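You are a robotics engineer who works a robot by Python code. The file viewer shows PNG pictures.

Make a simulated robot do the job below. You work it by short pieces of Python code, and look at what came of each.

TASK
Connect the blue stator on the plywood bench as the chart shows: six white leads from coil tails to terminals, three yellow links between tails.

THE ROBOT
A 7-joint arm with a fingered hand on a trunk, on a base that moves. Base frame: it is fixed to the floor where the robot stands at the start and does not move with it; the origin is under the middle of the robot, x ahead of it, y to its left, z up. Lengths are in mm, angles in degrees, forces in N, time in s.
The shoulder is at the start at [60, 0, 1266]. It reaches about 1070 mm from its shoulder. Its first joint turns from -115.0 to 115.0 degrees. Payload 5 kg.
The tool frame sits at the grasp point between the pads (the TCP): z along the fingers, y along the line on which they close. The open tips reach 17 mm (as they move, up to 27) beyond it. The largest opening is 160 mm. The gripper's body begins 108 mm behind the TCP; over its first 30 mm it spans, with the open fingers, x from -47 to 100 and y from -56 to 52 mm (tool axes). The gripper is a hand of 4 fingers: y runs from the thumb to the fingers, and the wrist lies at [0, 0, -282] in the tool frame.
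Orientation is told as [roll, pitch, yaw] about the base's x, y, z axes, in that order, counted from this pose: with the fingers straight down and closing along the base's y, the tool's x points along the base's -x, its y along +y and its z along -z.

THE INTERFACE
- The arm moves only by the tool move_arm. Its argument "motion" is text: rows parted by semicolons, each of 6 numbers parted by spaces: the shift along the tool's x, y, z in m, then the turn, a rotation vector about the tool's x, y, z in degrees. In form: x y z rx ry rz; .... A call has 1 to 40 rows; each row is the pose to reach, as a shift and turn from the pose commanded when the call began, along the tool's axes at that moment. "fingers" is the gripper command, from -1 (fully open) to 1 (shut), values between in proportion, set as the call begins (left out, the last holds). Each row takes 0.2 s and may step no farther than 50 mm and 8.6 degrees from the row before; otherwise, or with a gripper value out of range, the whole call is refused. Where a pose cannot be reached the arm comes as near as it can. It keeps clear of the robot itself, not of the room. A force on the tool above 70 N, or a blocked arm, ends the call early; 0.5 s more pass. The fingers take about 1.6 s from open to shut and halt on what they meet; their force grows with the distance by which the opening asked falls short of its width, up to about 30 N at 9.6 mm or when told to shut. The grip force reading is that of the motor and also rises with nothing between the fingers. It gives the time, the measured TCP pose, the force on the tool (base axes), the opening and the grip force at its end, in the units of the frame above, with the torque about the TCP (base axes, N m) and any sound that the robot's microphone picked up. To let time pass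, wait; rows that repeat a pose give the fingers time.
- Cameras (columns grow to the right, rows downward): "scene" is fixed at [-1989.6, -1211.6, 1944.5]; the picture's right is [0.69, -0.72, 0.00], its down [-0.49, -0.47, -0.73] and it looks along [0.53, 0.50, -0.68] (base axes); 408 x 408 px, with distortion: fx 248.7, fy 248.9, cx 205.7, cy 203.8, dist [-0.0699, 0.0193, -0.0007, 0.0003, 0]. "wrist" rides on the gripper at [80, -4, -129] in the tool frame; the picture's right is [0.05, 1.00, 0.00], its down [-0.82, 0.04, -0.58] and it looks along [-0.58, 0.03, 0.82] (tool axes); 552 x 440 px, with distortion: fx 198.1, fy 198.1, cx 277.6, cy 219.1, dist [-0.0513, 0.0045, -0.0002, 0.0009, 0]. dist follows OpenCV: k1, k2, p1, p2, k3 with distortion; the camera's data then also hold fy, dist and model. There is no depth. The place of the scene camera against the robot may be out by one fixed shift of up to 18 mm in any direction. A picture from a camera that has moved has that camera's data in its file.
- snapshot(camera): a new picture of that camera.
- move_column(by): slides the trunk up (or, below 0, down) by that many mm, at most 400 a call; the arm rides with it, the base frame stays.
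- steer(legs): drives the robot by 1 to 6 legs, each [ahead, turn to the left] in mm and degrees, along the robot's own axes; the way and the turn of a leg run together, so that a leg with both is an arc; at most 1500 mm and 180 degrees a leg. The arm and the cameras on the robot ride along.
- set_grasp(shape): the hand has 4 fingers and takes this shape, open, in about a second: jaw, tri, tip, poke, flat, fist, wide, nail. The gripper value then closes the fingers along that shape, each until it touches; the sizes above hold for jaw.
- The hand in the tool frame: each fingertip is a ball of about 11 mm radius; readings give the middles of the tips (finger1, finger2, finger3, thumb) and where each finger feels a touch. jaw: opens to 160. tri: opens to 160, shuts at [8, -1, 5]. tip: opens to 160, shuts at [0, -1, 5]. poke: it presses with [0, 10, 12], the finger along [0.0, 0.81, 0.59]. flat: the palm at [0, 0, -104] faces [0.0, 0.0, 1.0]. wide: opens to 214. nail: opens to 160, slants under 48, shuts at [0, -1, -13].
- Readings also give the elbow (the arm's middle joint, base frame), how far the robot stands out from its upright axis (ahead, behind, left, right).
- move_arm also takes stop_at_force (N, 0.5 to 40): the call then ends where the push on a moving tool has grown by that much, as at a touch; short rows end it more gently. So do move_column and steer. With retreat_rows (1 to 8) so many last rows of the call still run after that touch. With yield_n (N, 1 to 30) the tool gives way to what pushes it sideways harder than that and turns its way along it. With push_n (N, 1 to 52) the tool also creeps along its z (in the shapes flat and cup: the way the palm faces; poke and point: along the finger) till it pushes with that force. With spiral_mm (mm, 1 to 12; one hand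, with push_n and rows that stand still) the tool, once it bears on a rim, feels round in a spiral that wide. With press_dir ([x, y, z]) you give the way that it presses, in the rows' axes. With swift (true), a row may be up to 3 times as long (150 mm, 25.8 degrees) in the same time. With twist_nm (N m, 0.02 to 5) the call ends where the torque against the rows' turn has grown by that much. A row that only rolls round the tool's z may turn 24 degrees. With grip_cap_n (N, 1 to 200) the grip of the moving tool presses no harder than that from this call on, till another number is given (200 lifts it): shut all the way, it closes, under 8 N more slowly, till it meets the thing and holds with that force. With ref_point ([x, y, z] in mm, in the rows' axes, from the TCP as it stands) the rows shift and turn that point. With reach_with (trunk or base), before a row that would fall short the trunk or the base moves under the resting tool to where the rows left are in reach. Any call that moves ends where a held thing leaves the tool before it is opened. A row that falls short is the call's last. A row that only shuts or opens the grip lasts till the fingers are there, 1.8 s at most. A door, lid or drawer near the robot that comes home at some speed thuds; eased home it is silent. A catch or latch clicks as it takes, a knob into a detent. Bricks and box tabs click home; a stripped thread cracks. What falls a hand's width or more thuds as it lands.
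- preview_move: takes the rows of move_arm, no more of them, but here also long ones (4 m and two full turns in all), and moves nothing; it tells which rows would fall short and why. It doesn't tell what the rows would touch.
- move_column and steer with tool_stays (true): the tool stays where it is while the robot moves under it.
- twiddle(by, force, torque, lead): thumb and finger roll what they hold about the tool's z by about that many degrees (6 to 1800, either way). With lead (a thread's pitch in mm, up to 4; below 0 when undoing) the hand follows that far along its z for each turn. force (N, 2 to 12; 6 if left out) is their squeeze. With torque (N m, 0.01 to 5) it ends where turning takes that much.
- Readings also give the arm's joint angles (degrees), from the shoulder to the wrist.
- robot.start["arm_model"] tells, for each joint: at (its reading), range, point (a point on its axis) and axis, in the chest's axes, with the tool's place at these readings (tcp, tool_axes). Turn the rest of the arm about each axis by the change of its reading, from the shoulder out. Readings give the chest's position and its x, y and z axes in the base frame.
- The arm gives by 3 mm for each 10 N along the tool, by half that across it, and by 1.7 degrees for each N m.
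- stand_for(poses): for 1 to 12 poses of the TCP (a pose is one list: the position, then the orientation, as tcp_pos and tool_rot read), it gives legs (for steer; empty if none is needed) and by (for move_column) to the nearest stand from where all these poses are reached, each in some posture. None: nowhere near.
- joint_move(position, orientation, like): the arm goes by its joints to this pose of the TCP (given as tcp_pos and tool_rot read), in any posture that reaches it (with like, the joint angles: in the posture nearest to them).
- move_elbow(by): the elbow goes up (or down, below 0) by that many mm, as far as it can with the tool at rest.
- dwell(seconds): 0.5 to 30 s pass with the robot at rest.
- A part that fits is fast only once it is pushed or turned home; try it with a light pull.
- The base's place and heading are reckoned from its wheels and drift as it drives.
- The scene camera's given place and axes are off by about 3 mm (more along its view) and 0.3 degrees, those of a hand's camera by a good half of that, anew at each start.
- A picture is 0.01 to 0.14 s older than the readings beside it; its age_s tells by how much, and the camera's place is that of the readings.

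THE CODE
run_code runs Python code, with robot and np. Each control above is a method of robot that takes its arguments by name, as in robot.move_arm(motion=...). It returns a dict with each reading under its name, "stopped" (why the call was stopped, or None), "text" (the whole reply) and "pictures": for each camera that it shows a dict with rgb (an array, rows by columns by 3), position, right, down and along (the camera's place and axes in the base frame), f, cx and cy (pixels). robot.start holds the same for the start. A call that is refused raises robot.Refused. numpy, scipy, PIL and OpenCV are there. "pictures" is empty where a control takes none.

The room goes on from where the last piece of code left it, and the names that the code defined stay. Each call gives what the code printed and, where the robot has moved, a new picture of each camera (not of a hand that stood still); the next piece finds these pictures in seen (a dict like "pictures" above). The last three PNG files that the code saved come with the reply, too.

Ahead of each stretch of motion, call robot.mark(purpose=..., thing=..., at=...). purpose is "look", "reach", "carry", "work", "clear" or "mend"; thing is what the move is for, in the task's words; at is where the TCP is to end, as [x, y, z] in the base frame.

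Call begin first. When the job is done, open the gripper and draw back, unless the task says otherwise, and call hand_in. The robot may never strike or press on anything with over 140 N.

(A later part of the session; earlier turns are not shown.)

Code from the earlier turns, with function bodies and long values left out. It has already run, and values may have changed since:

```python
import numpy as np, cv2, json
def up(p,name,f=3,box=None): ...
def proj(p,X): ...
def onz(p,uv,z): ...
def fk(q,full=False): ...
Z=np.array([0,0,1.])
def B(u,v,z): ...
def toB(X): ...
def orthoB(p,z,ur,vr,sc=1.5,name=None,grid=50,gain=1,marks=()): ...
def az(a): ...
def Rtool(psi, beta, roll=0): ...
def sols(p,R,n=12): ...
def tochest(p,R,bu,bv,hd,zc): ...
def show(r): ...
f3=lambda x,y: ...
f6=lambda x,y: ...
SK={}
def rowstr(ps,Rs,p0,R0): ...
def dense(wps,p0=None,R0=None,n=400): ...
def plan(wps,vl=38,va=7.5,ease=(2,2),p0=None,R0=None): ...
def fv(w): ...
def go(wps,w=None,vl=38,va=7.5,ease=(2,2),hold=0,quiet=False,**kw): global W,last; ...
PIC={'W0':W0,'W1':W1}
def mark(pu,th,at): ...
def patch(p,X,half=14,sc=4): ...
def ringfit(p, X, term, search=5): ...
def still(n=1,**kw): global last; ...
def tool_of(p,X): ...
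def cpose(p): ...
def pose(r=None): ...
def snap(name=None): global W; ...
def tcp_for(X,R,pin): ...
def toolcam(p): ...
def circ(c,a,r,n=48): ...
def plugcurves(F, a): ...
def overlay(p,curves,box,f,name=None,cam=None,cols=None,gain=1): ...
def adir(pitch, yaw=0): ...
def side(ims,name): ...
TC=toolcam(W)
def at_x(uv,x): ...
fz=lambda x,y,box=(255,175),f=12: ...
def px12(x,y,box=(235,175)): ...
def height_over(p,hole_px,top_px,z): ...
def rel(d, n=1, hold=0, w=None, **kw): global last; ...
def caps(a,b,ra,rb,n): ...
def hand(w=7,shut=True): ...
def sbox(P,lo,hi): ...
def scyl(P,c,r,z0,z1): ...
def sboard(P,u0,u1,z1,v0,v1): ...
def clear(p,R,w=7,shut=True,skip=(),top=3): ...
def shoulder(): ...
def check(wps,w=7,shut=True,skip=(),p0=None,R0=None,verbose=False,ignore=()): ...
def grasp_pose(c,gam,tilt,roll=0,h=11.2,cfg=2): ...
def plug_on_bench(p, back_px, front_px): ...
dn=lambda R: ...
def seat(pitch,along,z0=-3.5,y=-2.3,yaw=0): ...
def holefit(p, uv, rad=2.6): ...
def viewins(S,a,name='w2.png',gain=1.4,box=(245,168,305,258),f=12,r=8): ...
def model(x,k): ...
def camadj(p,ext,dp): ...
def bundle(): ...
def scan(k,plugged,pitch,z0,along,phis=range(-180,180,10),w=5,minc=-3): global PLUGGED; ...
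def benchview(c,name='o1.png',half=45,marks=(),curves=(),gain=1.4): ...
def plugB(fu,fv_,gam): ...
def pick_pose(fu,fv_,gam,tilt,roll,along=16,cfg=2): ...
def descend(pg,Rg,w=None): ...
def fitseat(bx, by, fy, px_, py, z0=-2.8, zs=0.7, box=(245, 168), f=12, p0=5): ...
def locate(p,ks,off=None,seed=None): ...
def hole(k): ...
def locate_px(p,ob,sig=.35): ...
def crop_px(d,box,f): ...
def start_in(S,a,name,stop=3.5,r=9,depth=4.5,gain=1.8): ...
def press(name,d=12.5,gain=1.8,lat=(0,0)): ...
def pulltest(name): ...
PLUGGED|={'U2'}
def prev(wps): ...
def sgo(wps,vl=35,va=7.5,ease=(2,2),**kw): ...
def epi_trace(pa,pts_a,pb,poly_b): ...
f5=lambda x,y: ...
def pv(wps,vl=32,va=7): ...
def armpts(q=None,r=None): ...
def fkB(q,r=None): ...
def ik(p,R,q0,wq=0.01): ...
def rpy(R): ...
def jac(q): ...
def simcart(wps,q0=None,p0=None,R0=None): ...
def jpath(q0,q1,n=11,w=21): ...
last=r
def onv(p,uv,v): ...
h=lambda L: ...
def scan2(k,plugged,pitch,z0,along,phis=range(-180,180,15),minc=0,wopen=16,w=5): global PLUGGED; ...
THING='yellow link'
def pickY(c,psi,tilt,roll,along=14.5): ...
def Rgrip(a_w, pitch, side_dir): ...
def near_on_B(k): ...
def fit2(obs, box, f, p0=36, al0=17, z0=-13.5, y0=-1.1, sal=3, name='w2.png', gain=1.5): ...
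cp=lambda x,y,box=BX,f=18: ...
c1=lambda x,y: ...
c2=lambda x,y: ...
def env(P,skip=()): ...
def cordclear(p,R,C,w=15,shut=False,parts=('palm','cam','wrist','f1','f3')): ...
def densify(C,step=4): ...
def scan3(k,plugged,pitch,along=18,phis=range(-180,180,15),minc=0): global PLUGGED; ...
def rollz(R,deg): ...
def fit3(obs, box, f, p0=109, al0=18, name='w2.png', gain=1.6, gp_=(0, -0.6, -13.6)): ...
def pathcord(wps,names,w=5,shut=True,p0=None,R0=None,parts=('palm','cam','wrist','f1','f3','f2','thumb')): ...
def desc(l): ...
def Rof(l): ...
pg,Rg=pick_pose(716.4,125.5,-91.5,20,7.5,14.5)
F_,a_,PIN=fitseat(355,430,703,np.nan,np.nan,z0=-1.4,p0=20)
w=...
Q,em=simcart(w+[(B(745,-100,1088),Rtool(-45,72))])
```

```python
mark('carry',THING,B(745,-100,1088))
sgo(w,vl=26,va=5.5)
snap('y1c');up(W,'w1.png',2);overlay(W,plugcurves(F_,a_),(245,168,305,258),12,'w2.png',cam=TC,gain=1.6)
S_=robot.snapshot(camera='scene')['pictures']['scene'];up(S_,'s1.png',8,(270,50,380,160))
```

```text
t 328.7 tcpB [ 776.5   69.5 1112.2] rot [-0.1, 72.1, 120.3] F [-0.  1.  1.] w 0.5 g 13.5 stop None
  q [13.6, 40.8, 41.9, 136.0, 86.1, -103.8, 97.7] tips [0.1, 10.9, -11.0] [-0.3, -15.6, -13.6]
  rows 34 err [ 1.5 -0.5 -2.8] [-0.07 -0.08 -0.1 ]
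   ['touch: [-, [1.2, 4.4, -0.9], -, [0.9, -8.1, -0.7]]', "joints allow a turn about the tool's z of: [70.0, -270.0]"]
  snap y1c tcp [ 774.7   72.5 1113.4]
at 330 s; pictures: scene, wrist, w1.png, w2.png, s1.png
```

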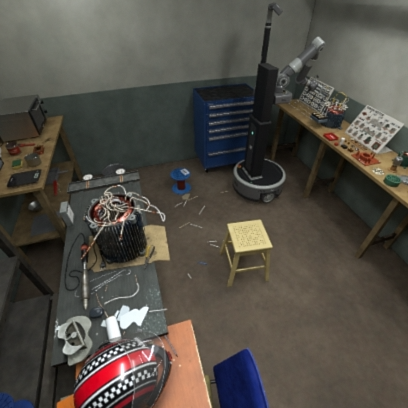

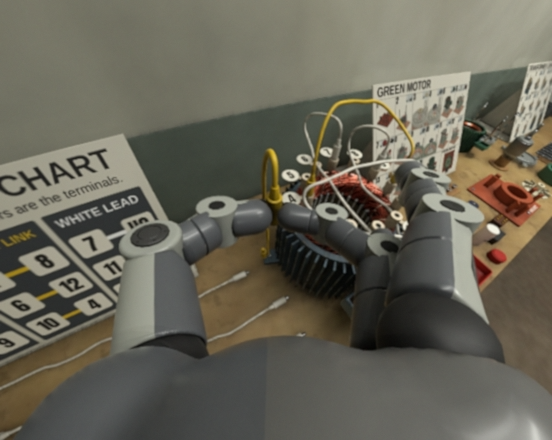

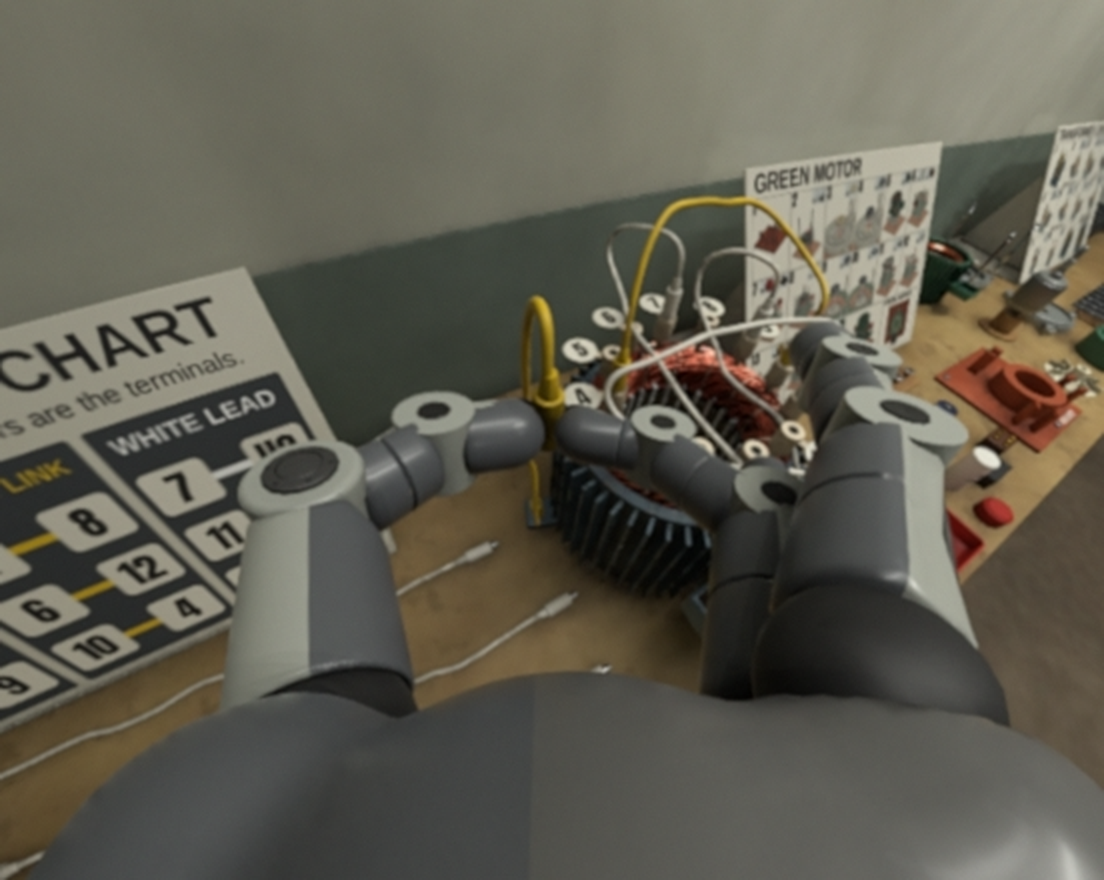

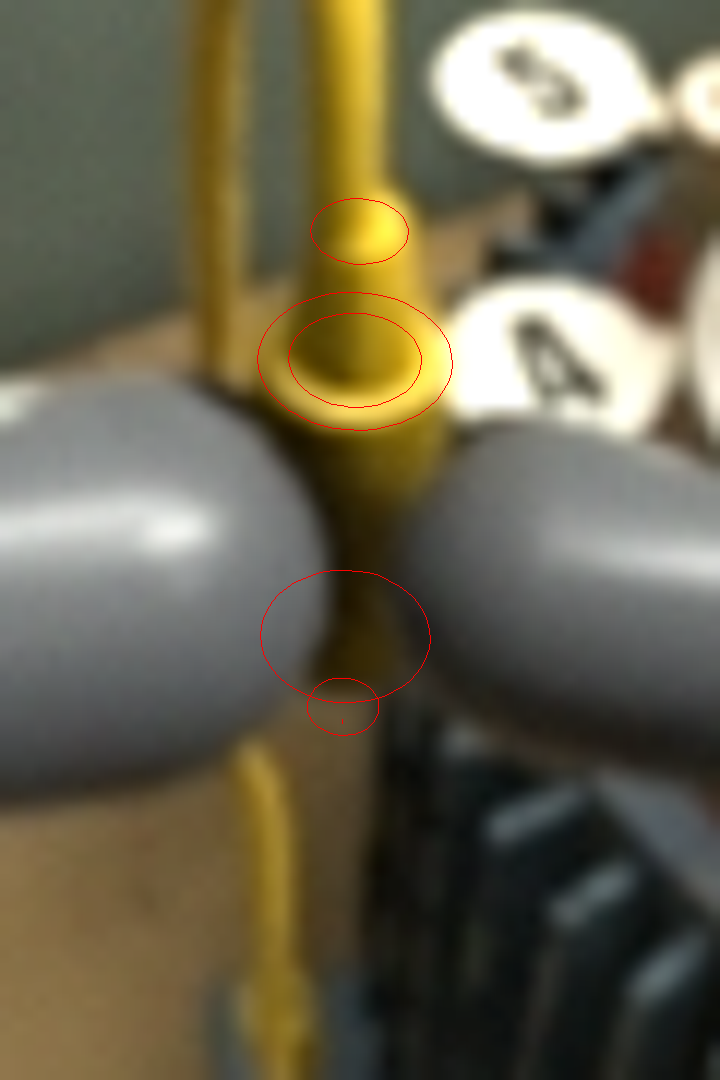

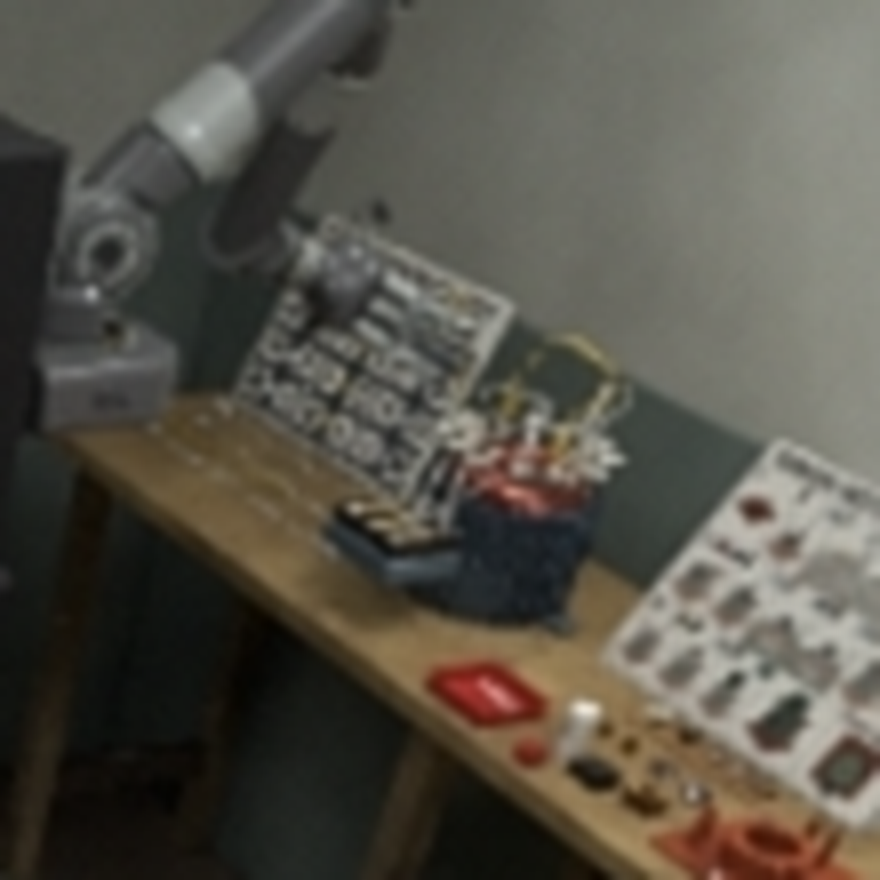

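```python
scan2('2',PLUGGED,17,-1.2,13.5,phis=range(-130,30,10))
scan2('3',PLUGGED,17,-1.2,13.5,phis=range(-130,30,10))
scan2('12',PLUGGED,17,-1.2,13.5,phis=range(-130,30,10))
scan2('1',PLUGGED,17,-1.2,13.5,phis=range(-130,30,10))
up(W,'w1.png',6,(255,90,435,280))
```

```text
2 pitch 17 -90:3 -80:6 -70:6 -60:8 -50:8 -40:0
3 pitch 17 -80:4 -70:0
12 pitch 17 -100:8 -90:8 -80:8 -70:8 -60:8 -50:6 -40:6 -30:6 -20:6(wd319) -10:6(wd321) 0:8 10:8 20:0
1 pitch 17 -90:3 -80:6 -70:6 -60:6 -50:6 -40:6 -30:8 -20:8(wd313) -10:0(wd310)
at 330 s; pictures: w1.png
```

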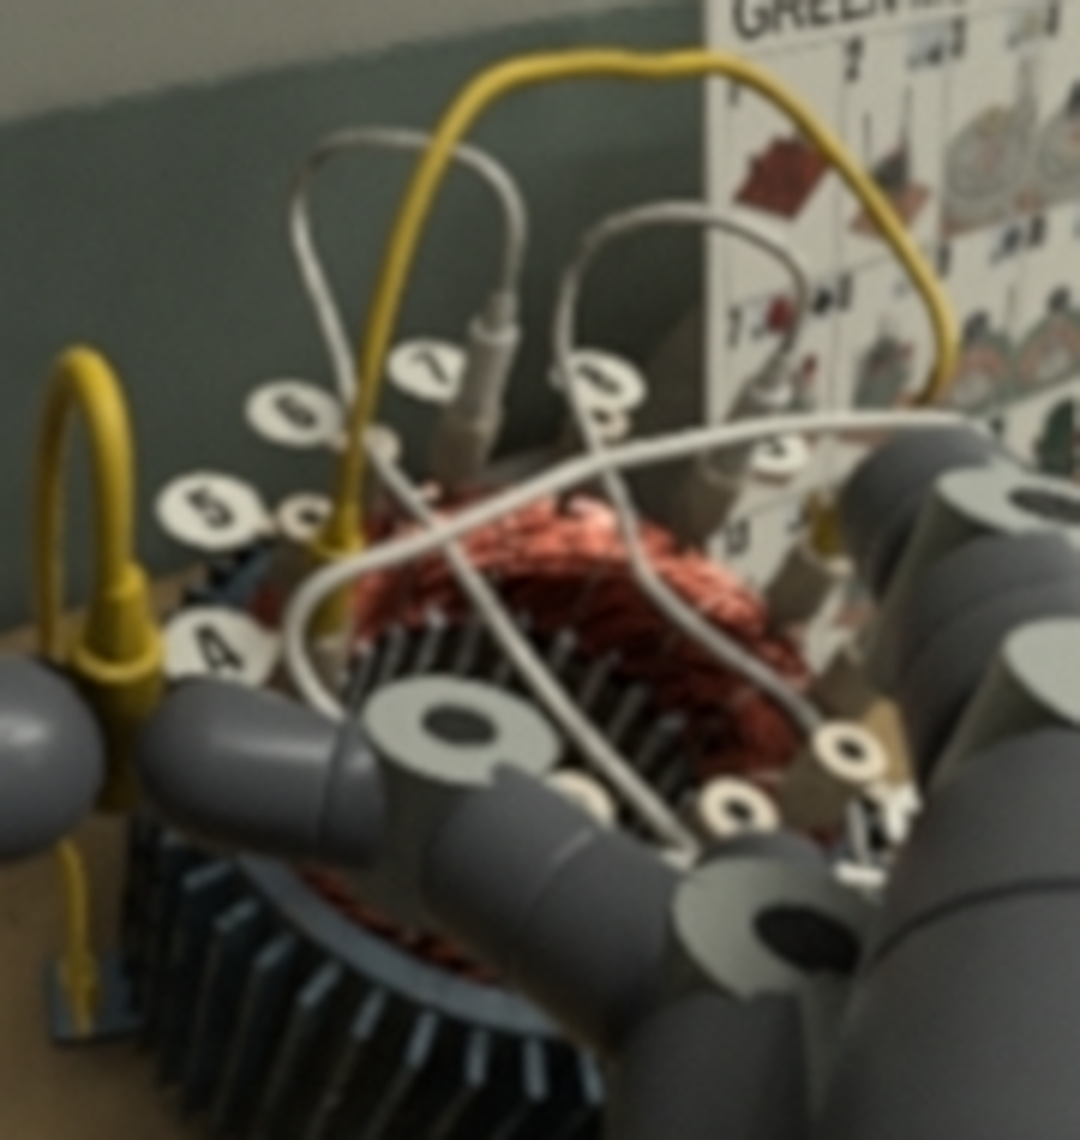

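```python
R2=Rtool(-58,73)
p2=tcp_for(SK['2']+[0,0,22],R2,PIN);print(toB(p2))
w=[(B(772,0,1098),Rtool(-50,73)),(p2,R2)]
check(w);print(pv(w),pathcord(w,['Y104','V2b']))
mark('carry',THING,p2)
sgo(w,vl=18,va=5)
snap('y1_2');up(W,'w1.png',2)
side([viewins(SK['2'],a_,None,gain=1.2),overlay(W,[],(245,168,305,258),12,gain=1.2)],'w2.png')
```

```text
[ 768.58978238  -43.30353547 1072.24985606]
n 11 wrist dist 372 443 min at 0 [(31.4, 'f3', 'tags', 10), (34.3, 'thumb', 'plug4', 10), (38.4, 'f2', 'tails', 10), (52.4, 'f3', 'plugU2', 10), (58.8, 'f3', 'coil', 10)]
(7, 'every row is in reach') {'Y104': (37.2, 'thumb', 10), 'V2b': (30.7, 'thumb', 10)}
t 335.3 tcpB [ 768.5  -45.8 1075. ] rot [-0.4, 72.9, 92.3] F [ 1.1 -0.1  0.5] w 0.5 g 14.4 stop None
  q [10.6, 48.0, 31.5, 123.1, 106.1, -109.7, 105.2] tips [0.1, 10.9, -11.0] [-0.3, -15.6, -13.6]
  rows 9 err [-0.1 -2.5  2.8] [ 0.1  -0.11  0.18]
   ['touch: [-, [2.6, 4.4, -0.8], -, [4.0, -8.5, -0.9]]', "joints allow a turn about the tool's z of: [70.0, -300.0]"]
  snap y1_2 tcp [ 768.2  -45.1 1072.5]
hole-pin (bench) [  0.4   1.7 -22.3] tool [-21.7  -1.2   5.3] axis tilt [-0.02   0.014 -1.   ]
at 335 s; pictures: scene, wrist, w1.png, w2.png
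```

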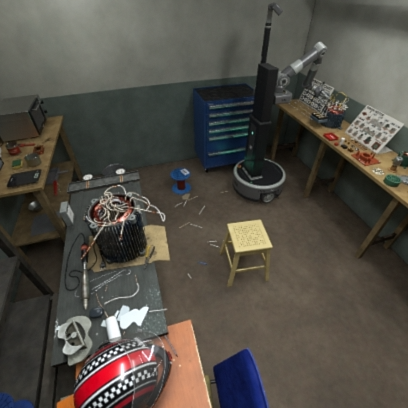

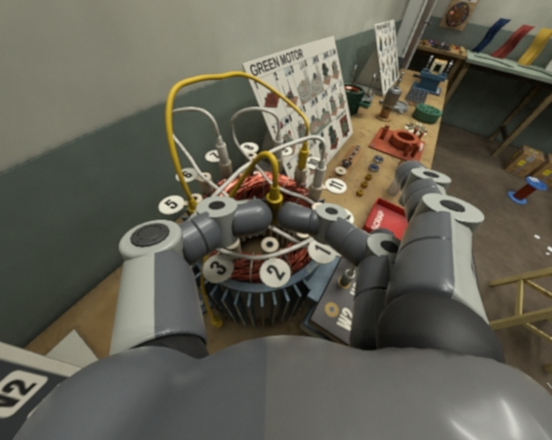

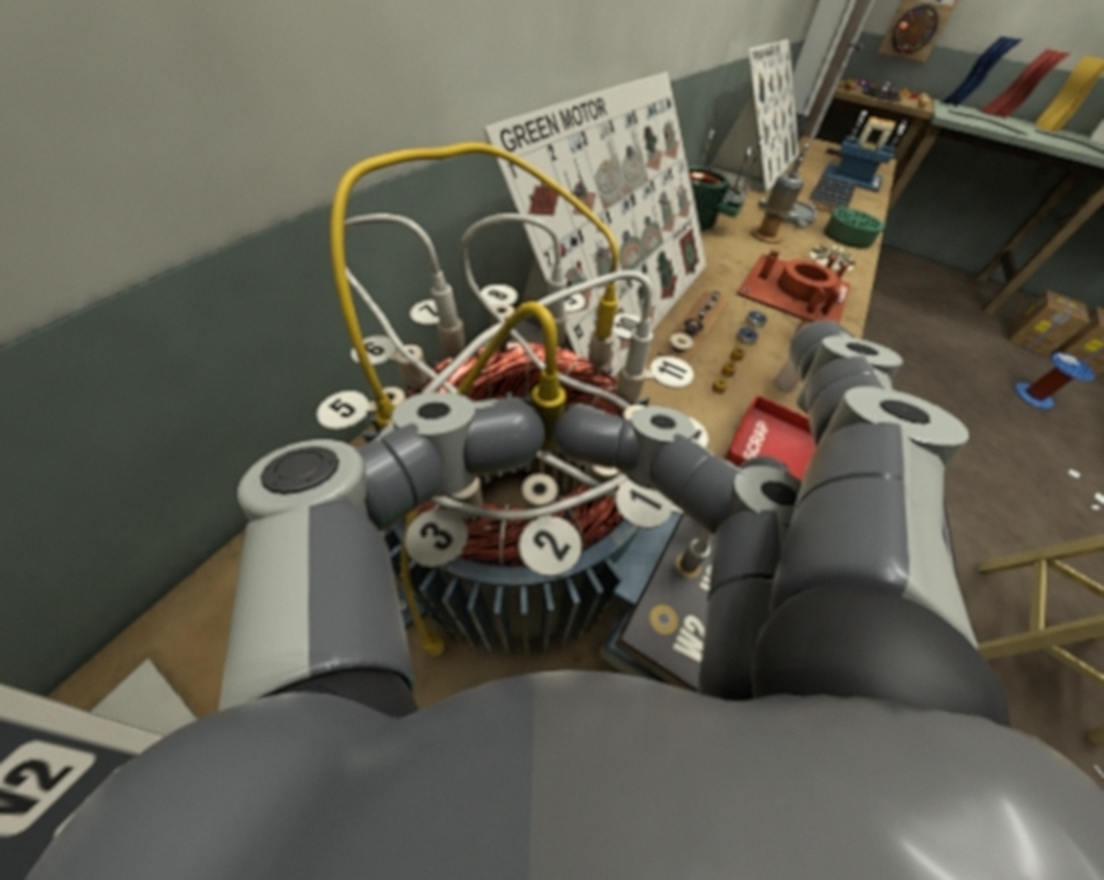

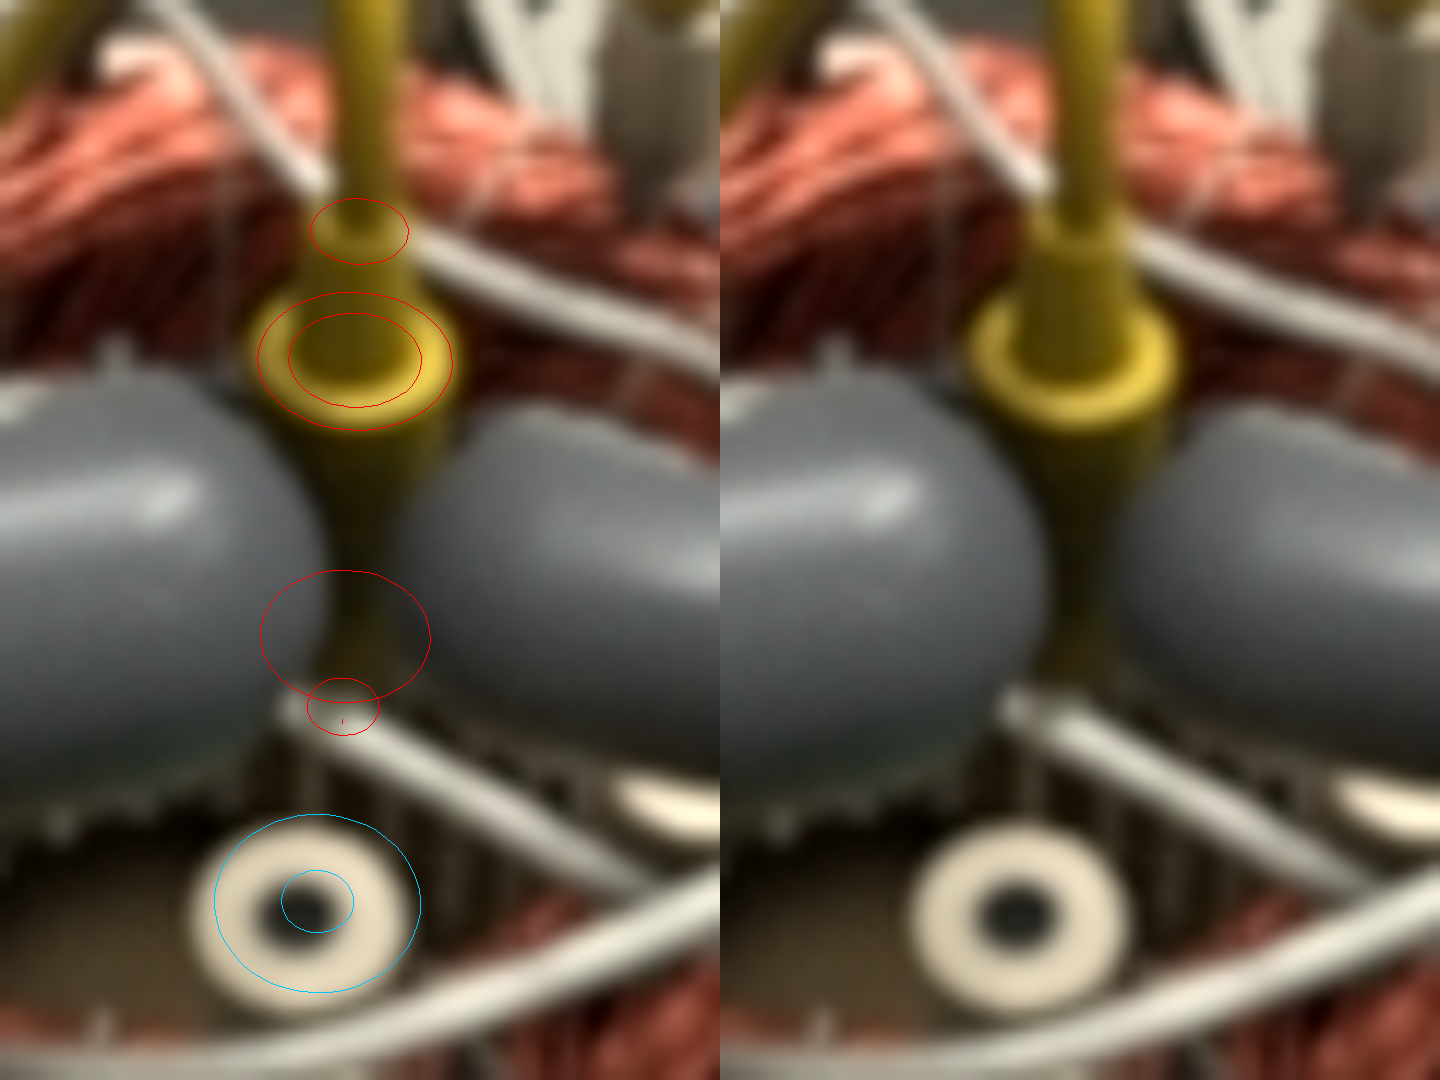

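```python
side([overlay(W,[],(262,210,286,234),30,gain=2.2),overlay(W,[],(190,260,240,340),9,gain=2.0)],'w1.png')
F_,a_,PIN=fitseat(355,428,685,340,716,z0=-1.0,p0=18)
LOC,ob=locate(W,['2','8','6'],seed={'2':cp(298,917,(245,168),12),'8':(252.5,155.5),'6':(205.5,176)})
S=hole('2');print(toB(S))
viewins(S,a_,'w2.png',r=8.5,gain=1.6)
print([ (z,toB(onz(W,(216,323),z)).round()) for z in (830,850,870,890)])
```

```text
seat pitch,along,z0,y,yaw [18.6 12.6 -1.  -3.1  0.2] res [ 0.  -0.   0.2  0.  -0.1]
shift [ 0.7  1.4 -1.2] [0.07 0.04 0.26] res {'2': [-0.1, 0.2], '8': [-0.0, 0.0], '6': [0.3, -1.6]}
[ 770.79848045  -38.78027849 1026.03257555]
hole-pin (bench) [  0.2   4.4 -24.2] tool [-24.2  -2.4   3.6] axis tilt [ 0.013 -0.024 -1.   ]
[(830, array([821.,  36., 830.])), (850, array([815.,  37., 850.])), (870, array([810.,  37., 870.])), (890, array([804.,  37., 890.]))]
at 335 s; pictures: w1.png, w2.png
```

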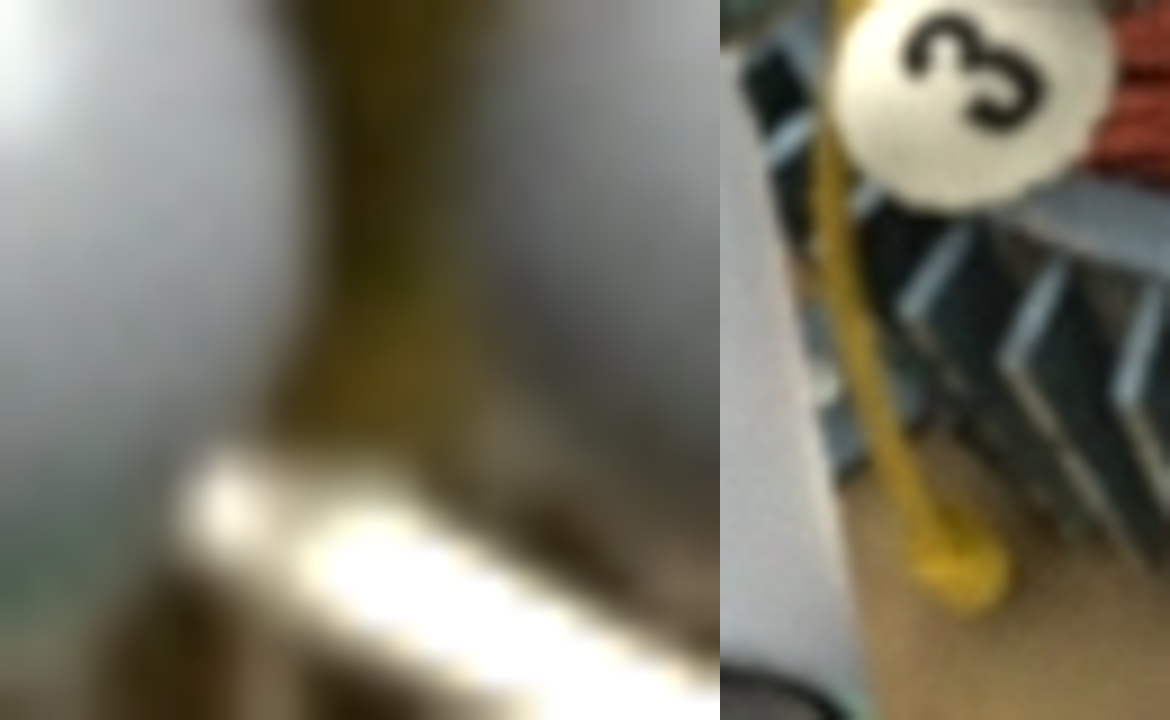

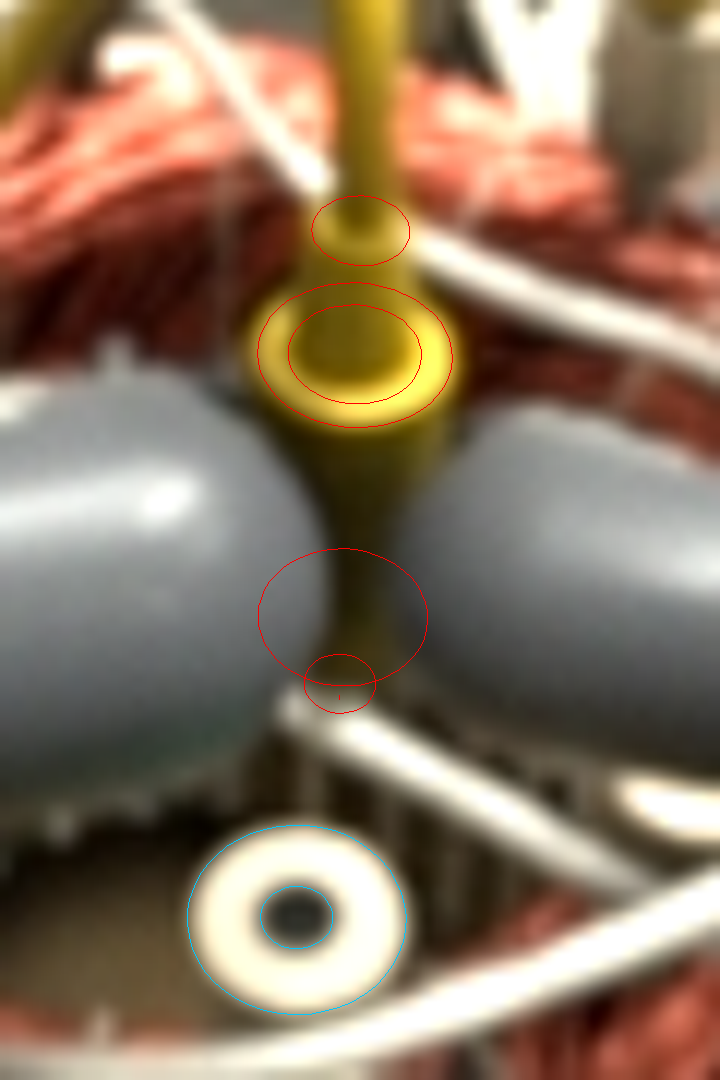

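```python
from scipy.optimize import minimize
def elast2(EI,L=320,n=32,mp=80,sup=None,th0=None,floor=None):
    # planar cord, weight 1 per mm, plug weight mp (in mm of cord); starts straight up at the origin
    ds=L/n
    def pts(th):
        d=np.stack([np.sin(th),np.cos(th)],1);P=np.r_[[[0,0]],np.cumsum(d*ds,0)];return P,P[-1]+d[-1]*23
    def E(th):
        P,c=pts(th);k=np.diff(np.r_[0,th]);e=EI*(k[0]**2*2+(k[1:]**2).sum())/ds/2+((P[1:,1]+P[:-1,1])/2).sum()*ds+mp*c[1]
        if sup is not None:
            Q=np.concatenate([P[:-1]+(P[1:]-P[:-1])*f for f in (0,.25,.5,.75)])
            for s in sup:
                dd=np.linalg.norm(Q-s[:2],axis=1)-s[2];e+=60*(np.minimum(dd,0)**2).sum()
        return e
    th=np.minimum(np.pi,np.linspace(.1,9,n)) if th0 is None else th0
    o=minimize(E,th,method='L-BFGS-B',options=dict(maxiter=3000,maxfun=200000));return pts(o.x)[0],o.x
p=PIC['y1c'];t,R=p['tcp'];top=t+R@(F_-36*a_)
for EI in (2e5,3e5,4.5e5,6e5,8e5):
    P,th=elast2(EI);X=top+P[:,:1]*az(-24)+P[:,1:]*Z
    uv=proj(p,X);print(EI,'end',P[-1].round(),'apex',P[:,1].max().round(),'px top',uv[:,1].min().round(1),'px end',uv[-1].round(1))
up(p,'w1.png',8,(245,135,300,275))
```

```text
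200000.0 end [  48. -274.] apex 12.0 px top 153.0 px end [267.4 272.9]
300000.0 end [  60. -263.] apex 15.0 px top 145.5 px end [267.1 264.8]
450000.0 end [  76. -248.] apex 19.0 px top 136.8 px end [266.6 254.1]
600000.0 end [  90. -236.] apex 22.0 px top 129.3 px end [266.2 244.5]
800000.0 end [ 107. -221.] apex 26.0 px top 120.3 px end [265.7 232.7]
at 335 s; pictures: w1.png
```

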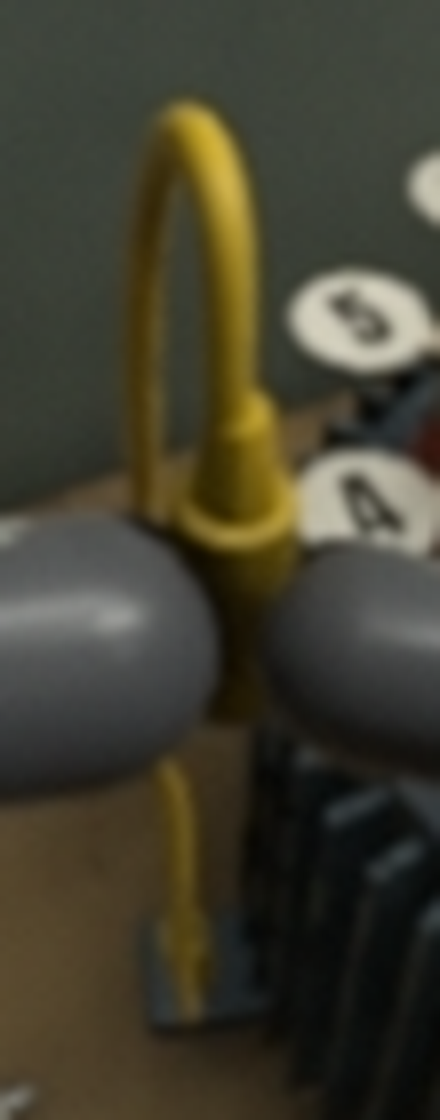

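```python
for EI in (2.5e5,4.5e5):
  for sx,sz in ((119,-28),(105,-30),(135,-40)):
    th0=np.r_[np.linspace(.2,1.6,5),np.full(9,1.75),np.linspace(1.9,np.pi,6),np.full(12,np.pi)]
    P,th=elast2(EI,sup=[np.array([sx-6,sz-6,12.])],th0=th0)
    print(EI,(sx,sz),'end',P[-1].round(),'overshoot',(P[-1,0]-sx).round(),'end angle',np.degrees(th[-1]).round(),'apex',P[:,1].max().round())
A,Bp=PIC['y1c'],PIC['y1_2']
up(Bp,'w1.png',6,(160,120,350,340))
```

```text
250000.0 (119, -28) end [  55. -268.] overshoot -64.0 end angle 180.0 apex 14.0
250000.0 (105, -30) end [  55. -268.] overshoot -50.0 end angle 180.0 apex 14.0
250000.0 (135, -40) end [ 161. -190.] overshoot 26.0 end angle 179.0 apex 20.0
450000.0 (119, -28) end [ 151. -190.] overshoot 32.0 end angle 177.0 apex 26.0
450000.0 (105, -30) end [  76. -248.] overshoot -29.0 end angle 180.0 apex 19.0
450000.0 (135, -40) end [  76. -248.] overshoot -59.0 end angle 180.0 apex 19.0
at 335 s; pictures: w1.png
```

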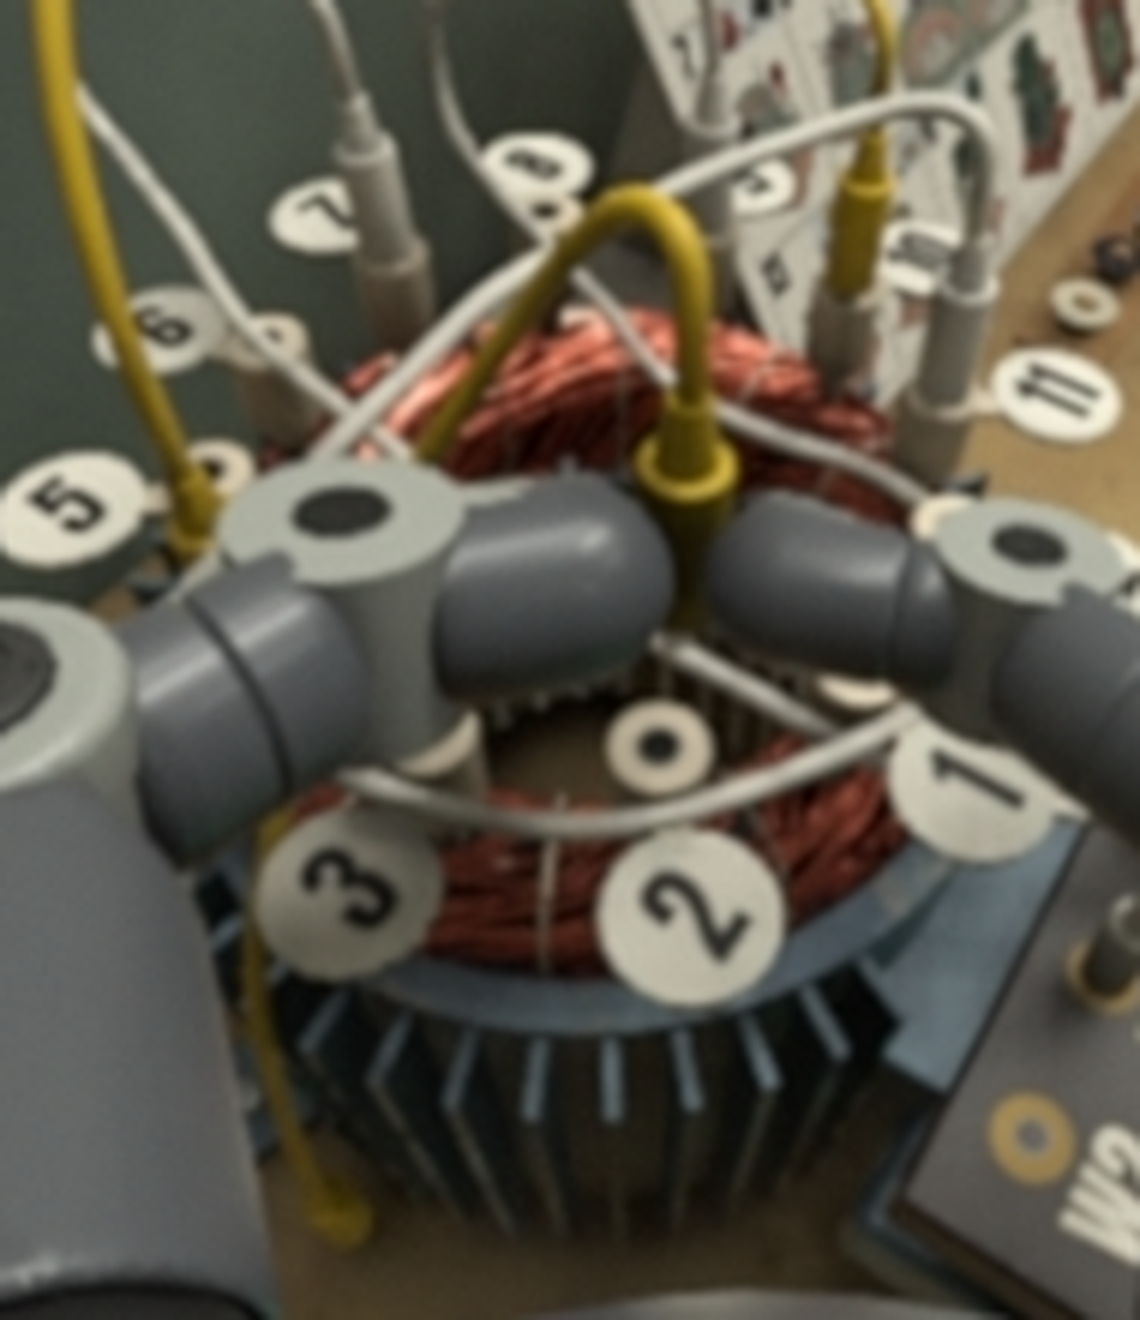

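```python
start_in(S,a_,'y1_in',r=8.5,depth=4,gain=1.5)
```

```text
t 338.7 tcpB [ 767.9  -40.9 1046.3] rot [-0.4, 72.8, 92.3] F [ 0.  -0.2 -0.9] w 0.5 g 14.4 stop stopped in row 12: the force on the tool changed by as much as was asked; the commanded pose now lies on the row's line, as far along as the tool got
  q [8.8, 51.9, 29.9, 121.6, 105.8, -111.0, 108.2] tips [0.1, 10.9, -11.0] [-0.3, -15.6, -13.6]
  rows 12 err [-0.5 -0.2  2. ] [0.18 0.02 0.05]
   ['touch: [-, [3.2, 3.6, -0.4], -, [3.6, -7.7, -1.0]]', "joints allow a turn about the tool's z of: [70.0, -300.0]", "stopped in row 12: the force on the tool changed by as much as was asked; the commanded pose now lies on the row's line, as far along as the tool got"]
  snap y1_in tcp [ 768.5  -41.1 1046.6]
hole-pin (bench) [-0.1  0.4  1.7] tool [ 1.5 -0.2 -0.9] axis tilt [ 0.012 -0.025 -1.   ]
at 339 s; pictures: scene, wrist, w2.png
```

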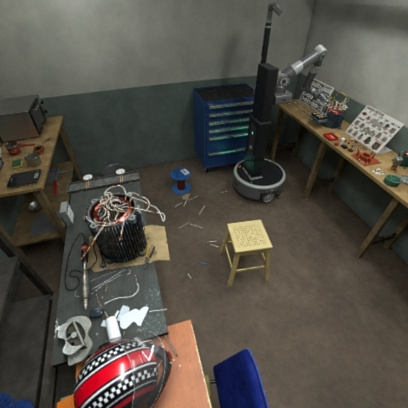

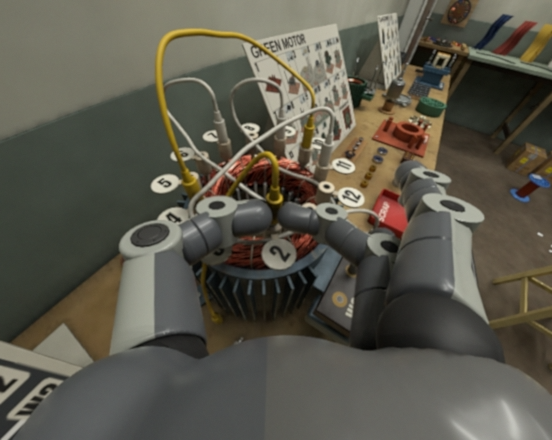

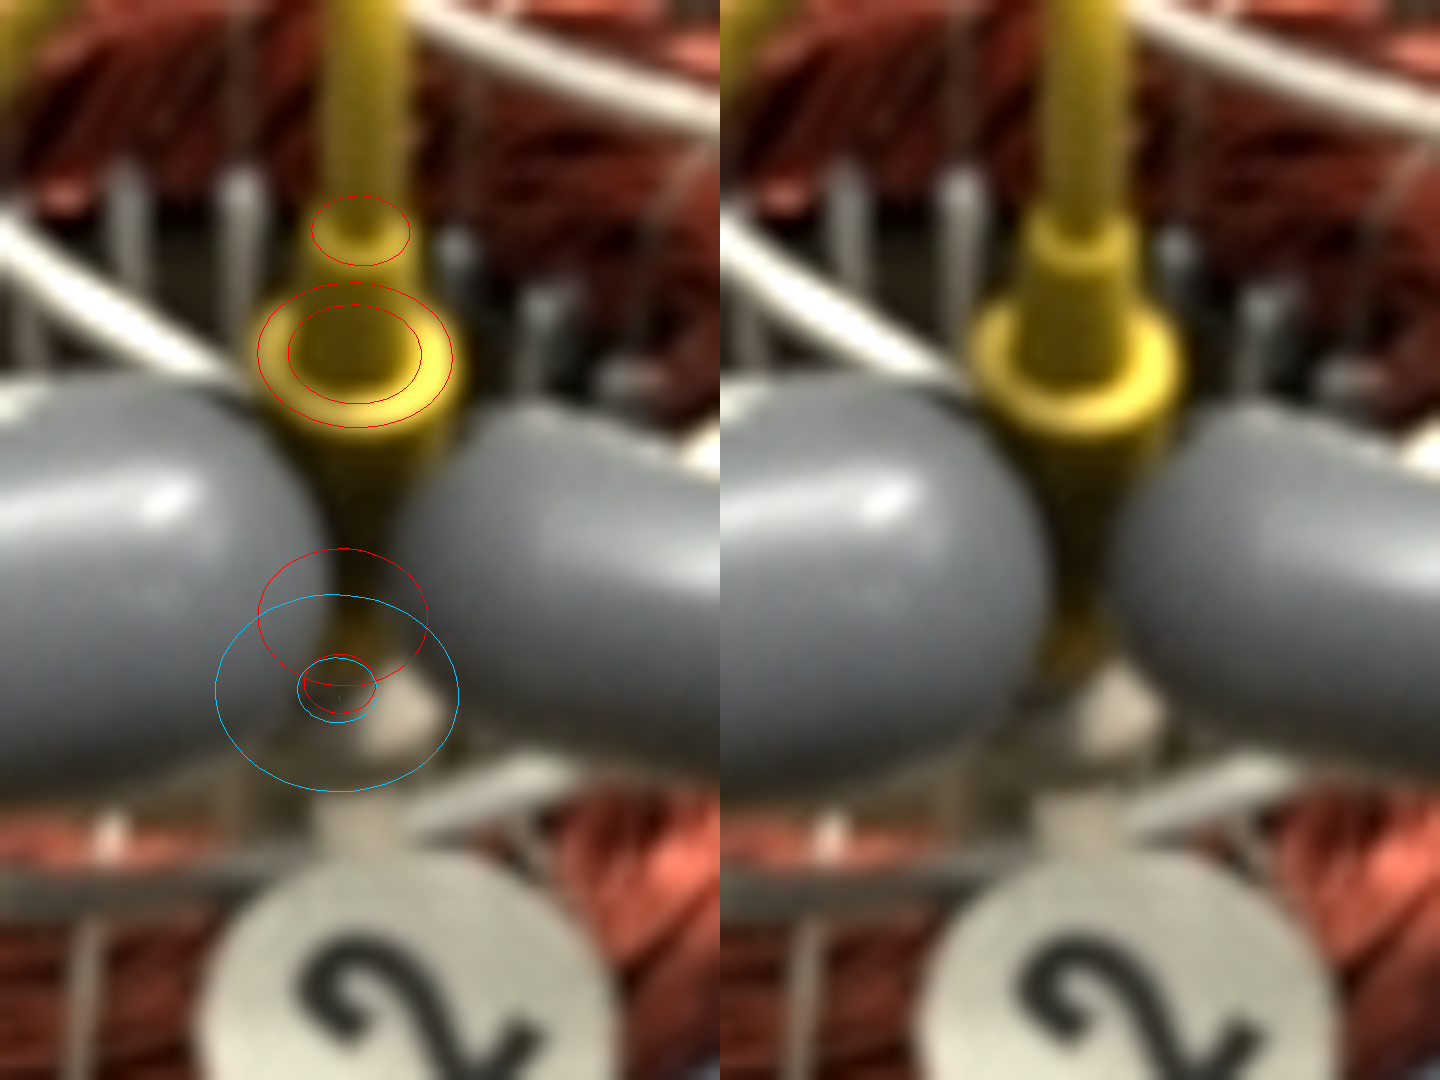

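```python
def gam(p,box,f,g=0.5,name=None,curves=(),cam=None,cols=None):
    q=dict(p);q['rgb']=(255*(p['rgb']/255.)**g).astype(np.uint8)
    a=q['rgb'][box[1]:box[3],box[0]:box[2]].astype(float);lo,hi=np.percentile(a,[1,97]);q['rgb']=np.clip((q['rgb'].astype(float)-lo)/(hi-lo)*255,0,255).astype(np.uint8)
    return overlay(q,curves,box,f,name,cam=cam,cols=cols)
t,R=pose();St=(S-t)@R
side([gam(W,(258,210,288,240),24,curves=plugcurves(PIN-10*a_,a_)+[circ(St,R.T@Z,8.5),circ(St,R.T@Z,2.8)],cam=TC,cols=[(255,0,0)]*6+[(0,200,255)]*2),gam(W,(258,210,288,240),24)],'w1.png')
print(last['contact_force'],last['torque'])
```

```text
[-0.1, -0.2, -0.9] [-0.04, -0.04, 0.02]
at 339 s; pictures: w1.png
```

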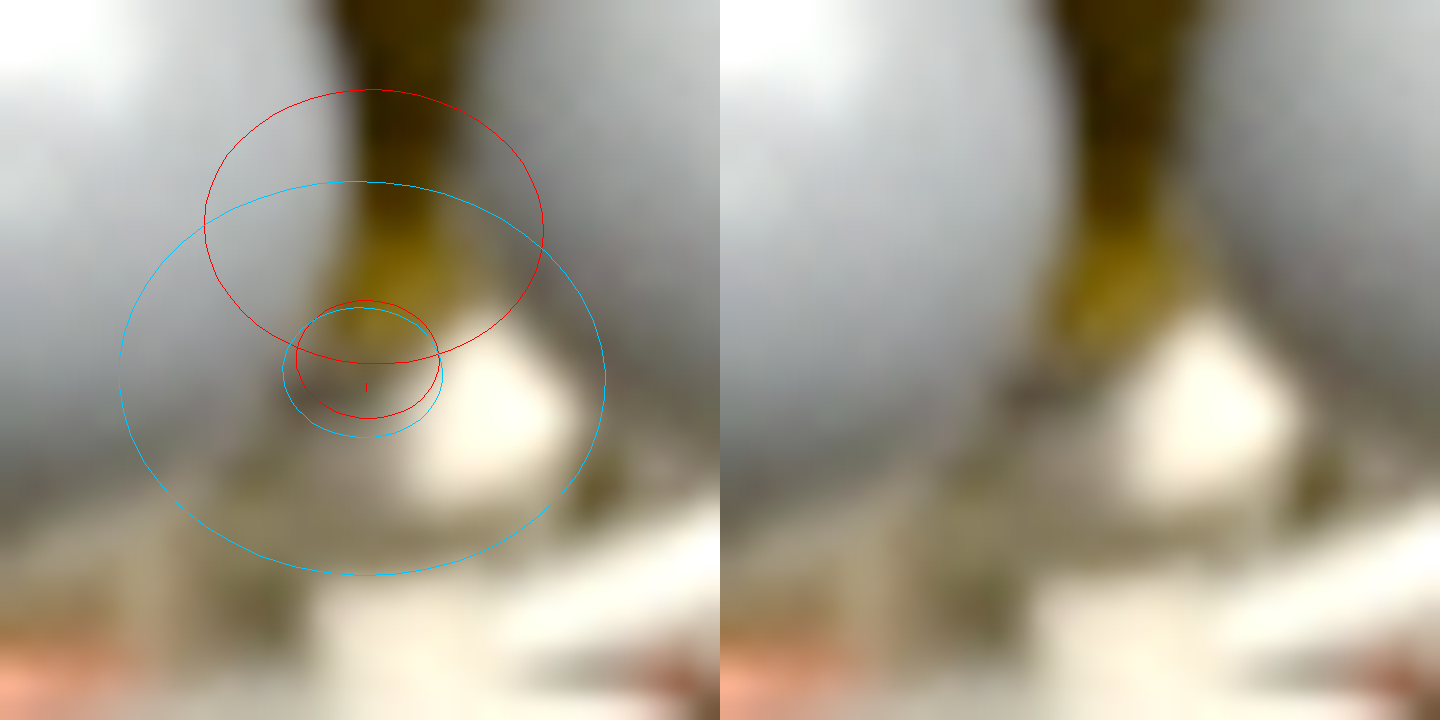

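```python
rel(B(0,0,-12)+az(-58)*0.8+az(32)*0.3,7,hold=2,stop_at_force=15,fingers=1,grip_cap_n=24)
snap('y1_in2');side([viewins(S,a_,None,r=8.5,gain=1.5),overlay(W,[],(245,168,305,258),12,gain=1.5)],'w2.png')
```

```text
t 340.6 tcpB [ 769.4  -42.9 1037.5] rot [-0.2, 73.2, 92.5] F [-3.2 -0.2  9. ] w 0.2 g 24.3 stop None
  q [8.2, 53.2, 29.0, 120.8, 105.2, -110.9, 108.7] tips [0.4, 10.9, -9.8] [-0.7, -14.9, -13.7]
   ['mean force: [-3.19, 1.41, 8.48]', 'touch: [-, [1.1, 3.6, -0.2], -, [2.5, -7.4, -1.2]]', 'heard: snap']
  snap y1_in2 tcp [ 769.1  -41.4 1037.7]
hole-pin (bench) [-0.7  0.8 10.6] tool [ 9.9  0.2 -4.1] axis tilt [ 0.015 -0.027 -1.   ]
at 341 s; pictures: scene, wrist, w2.png
```

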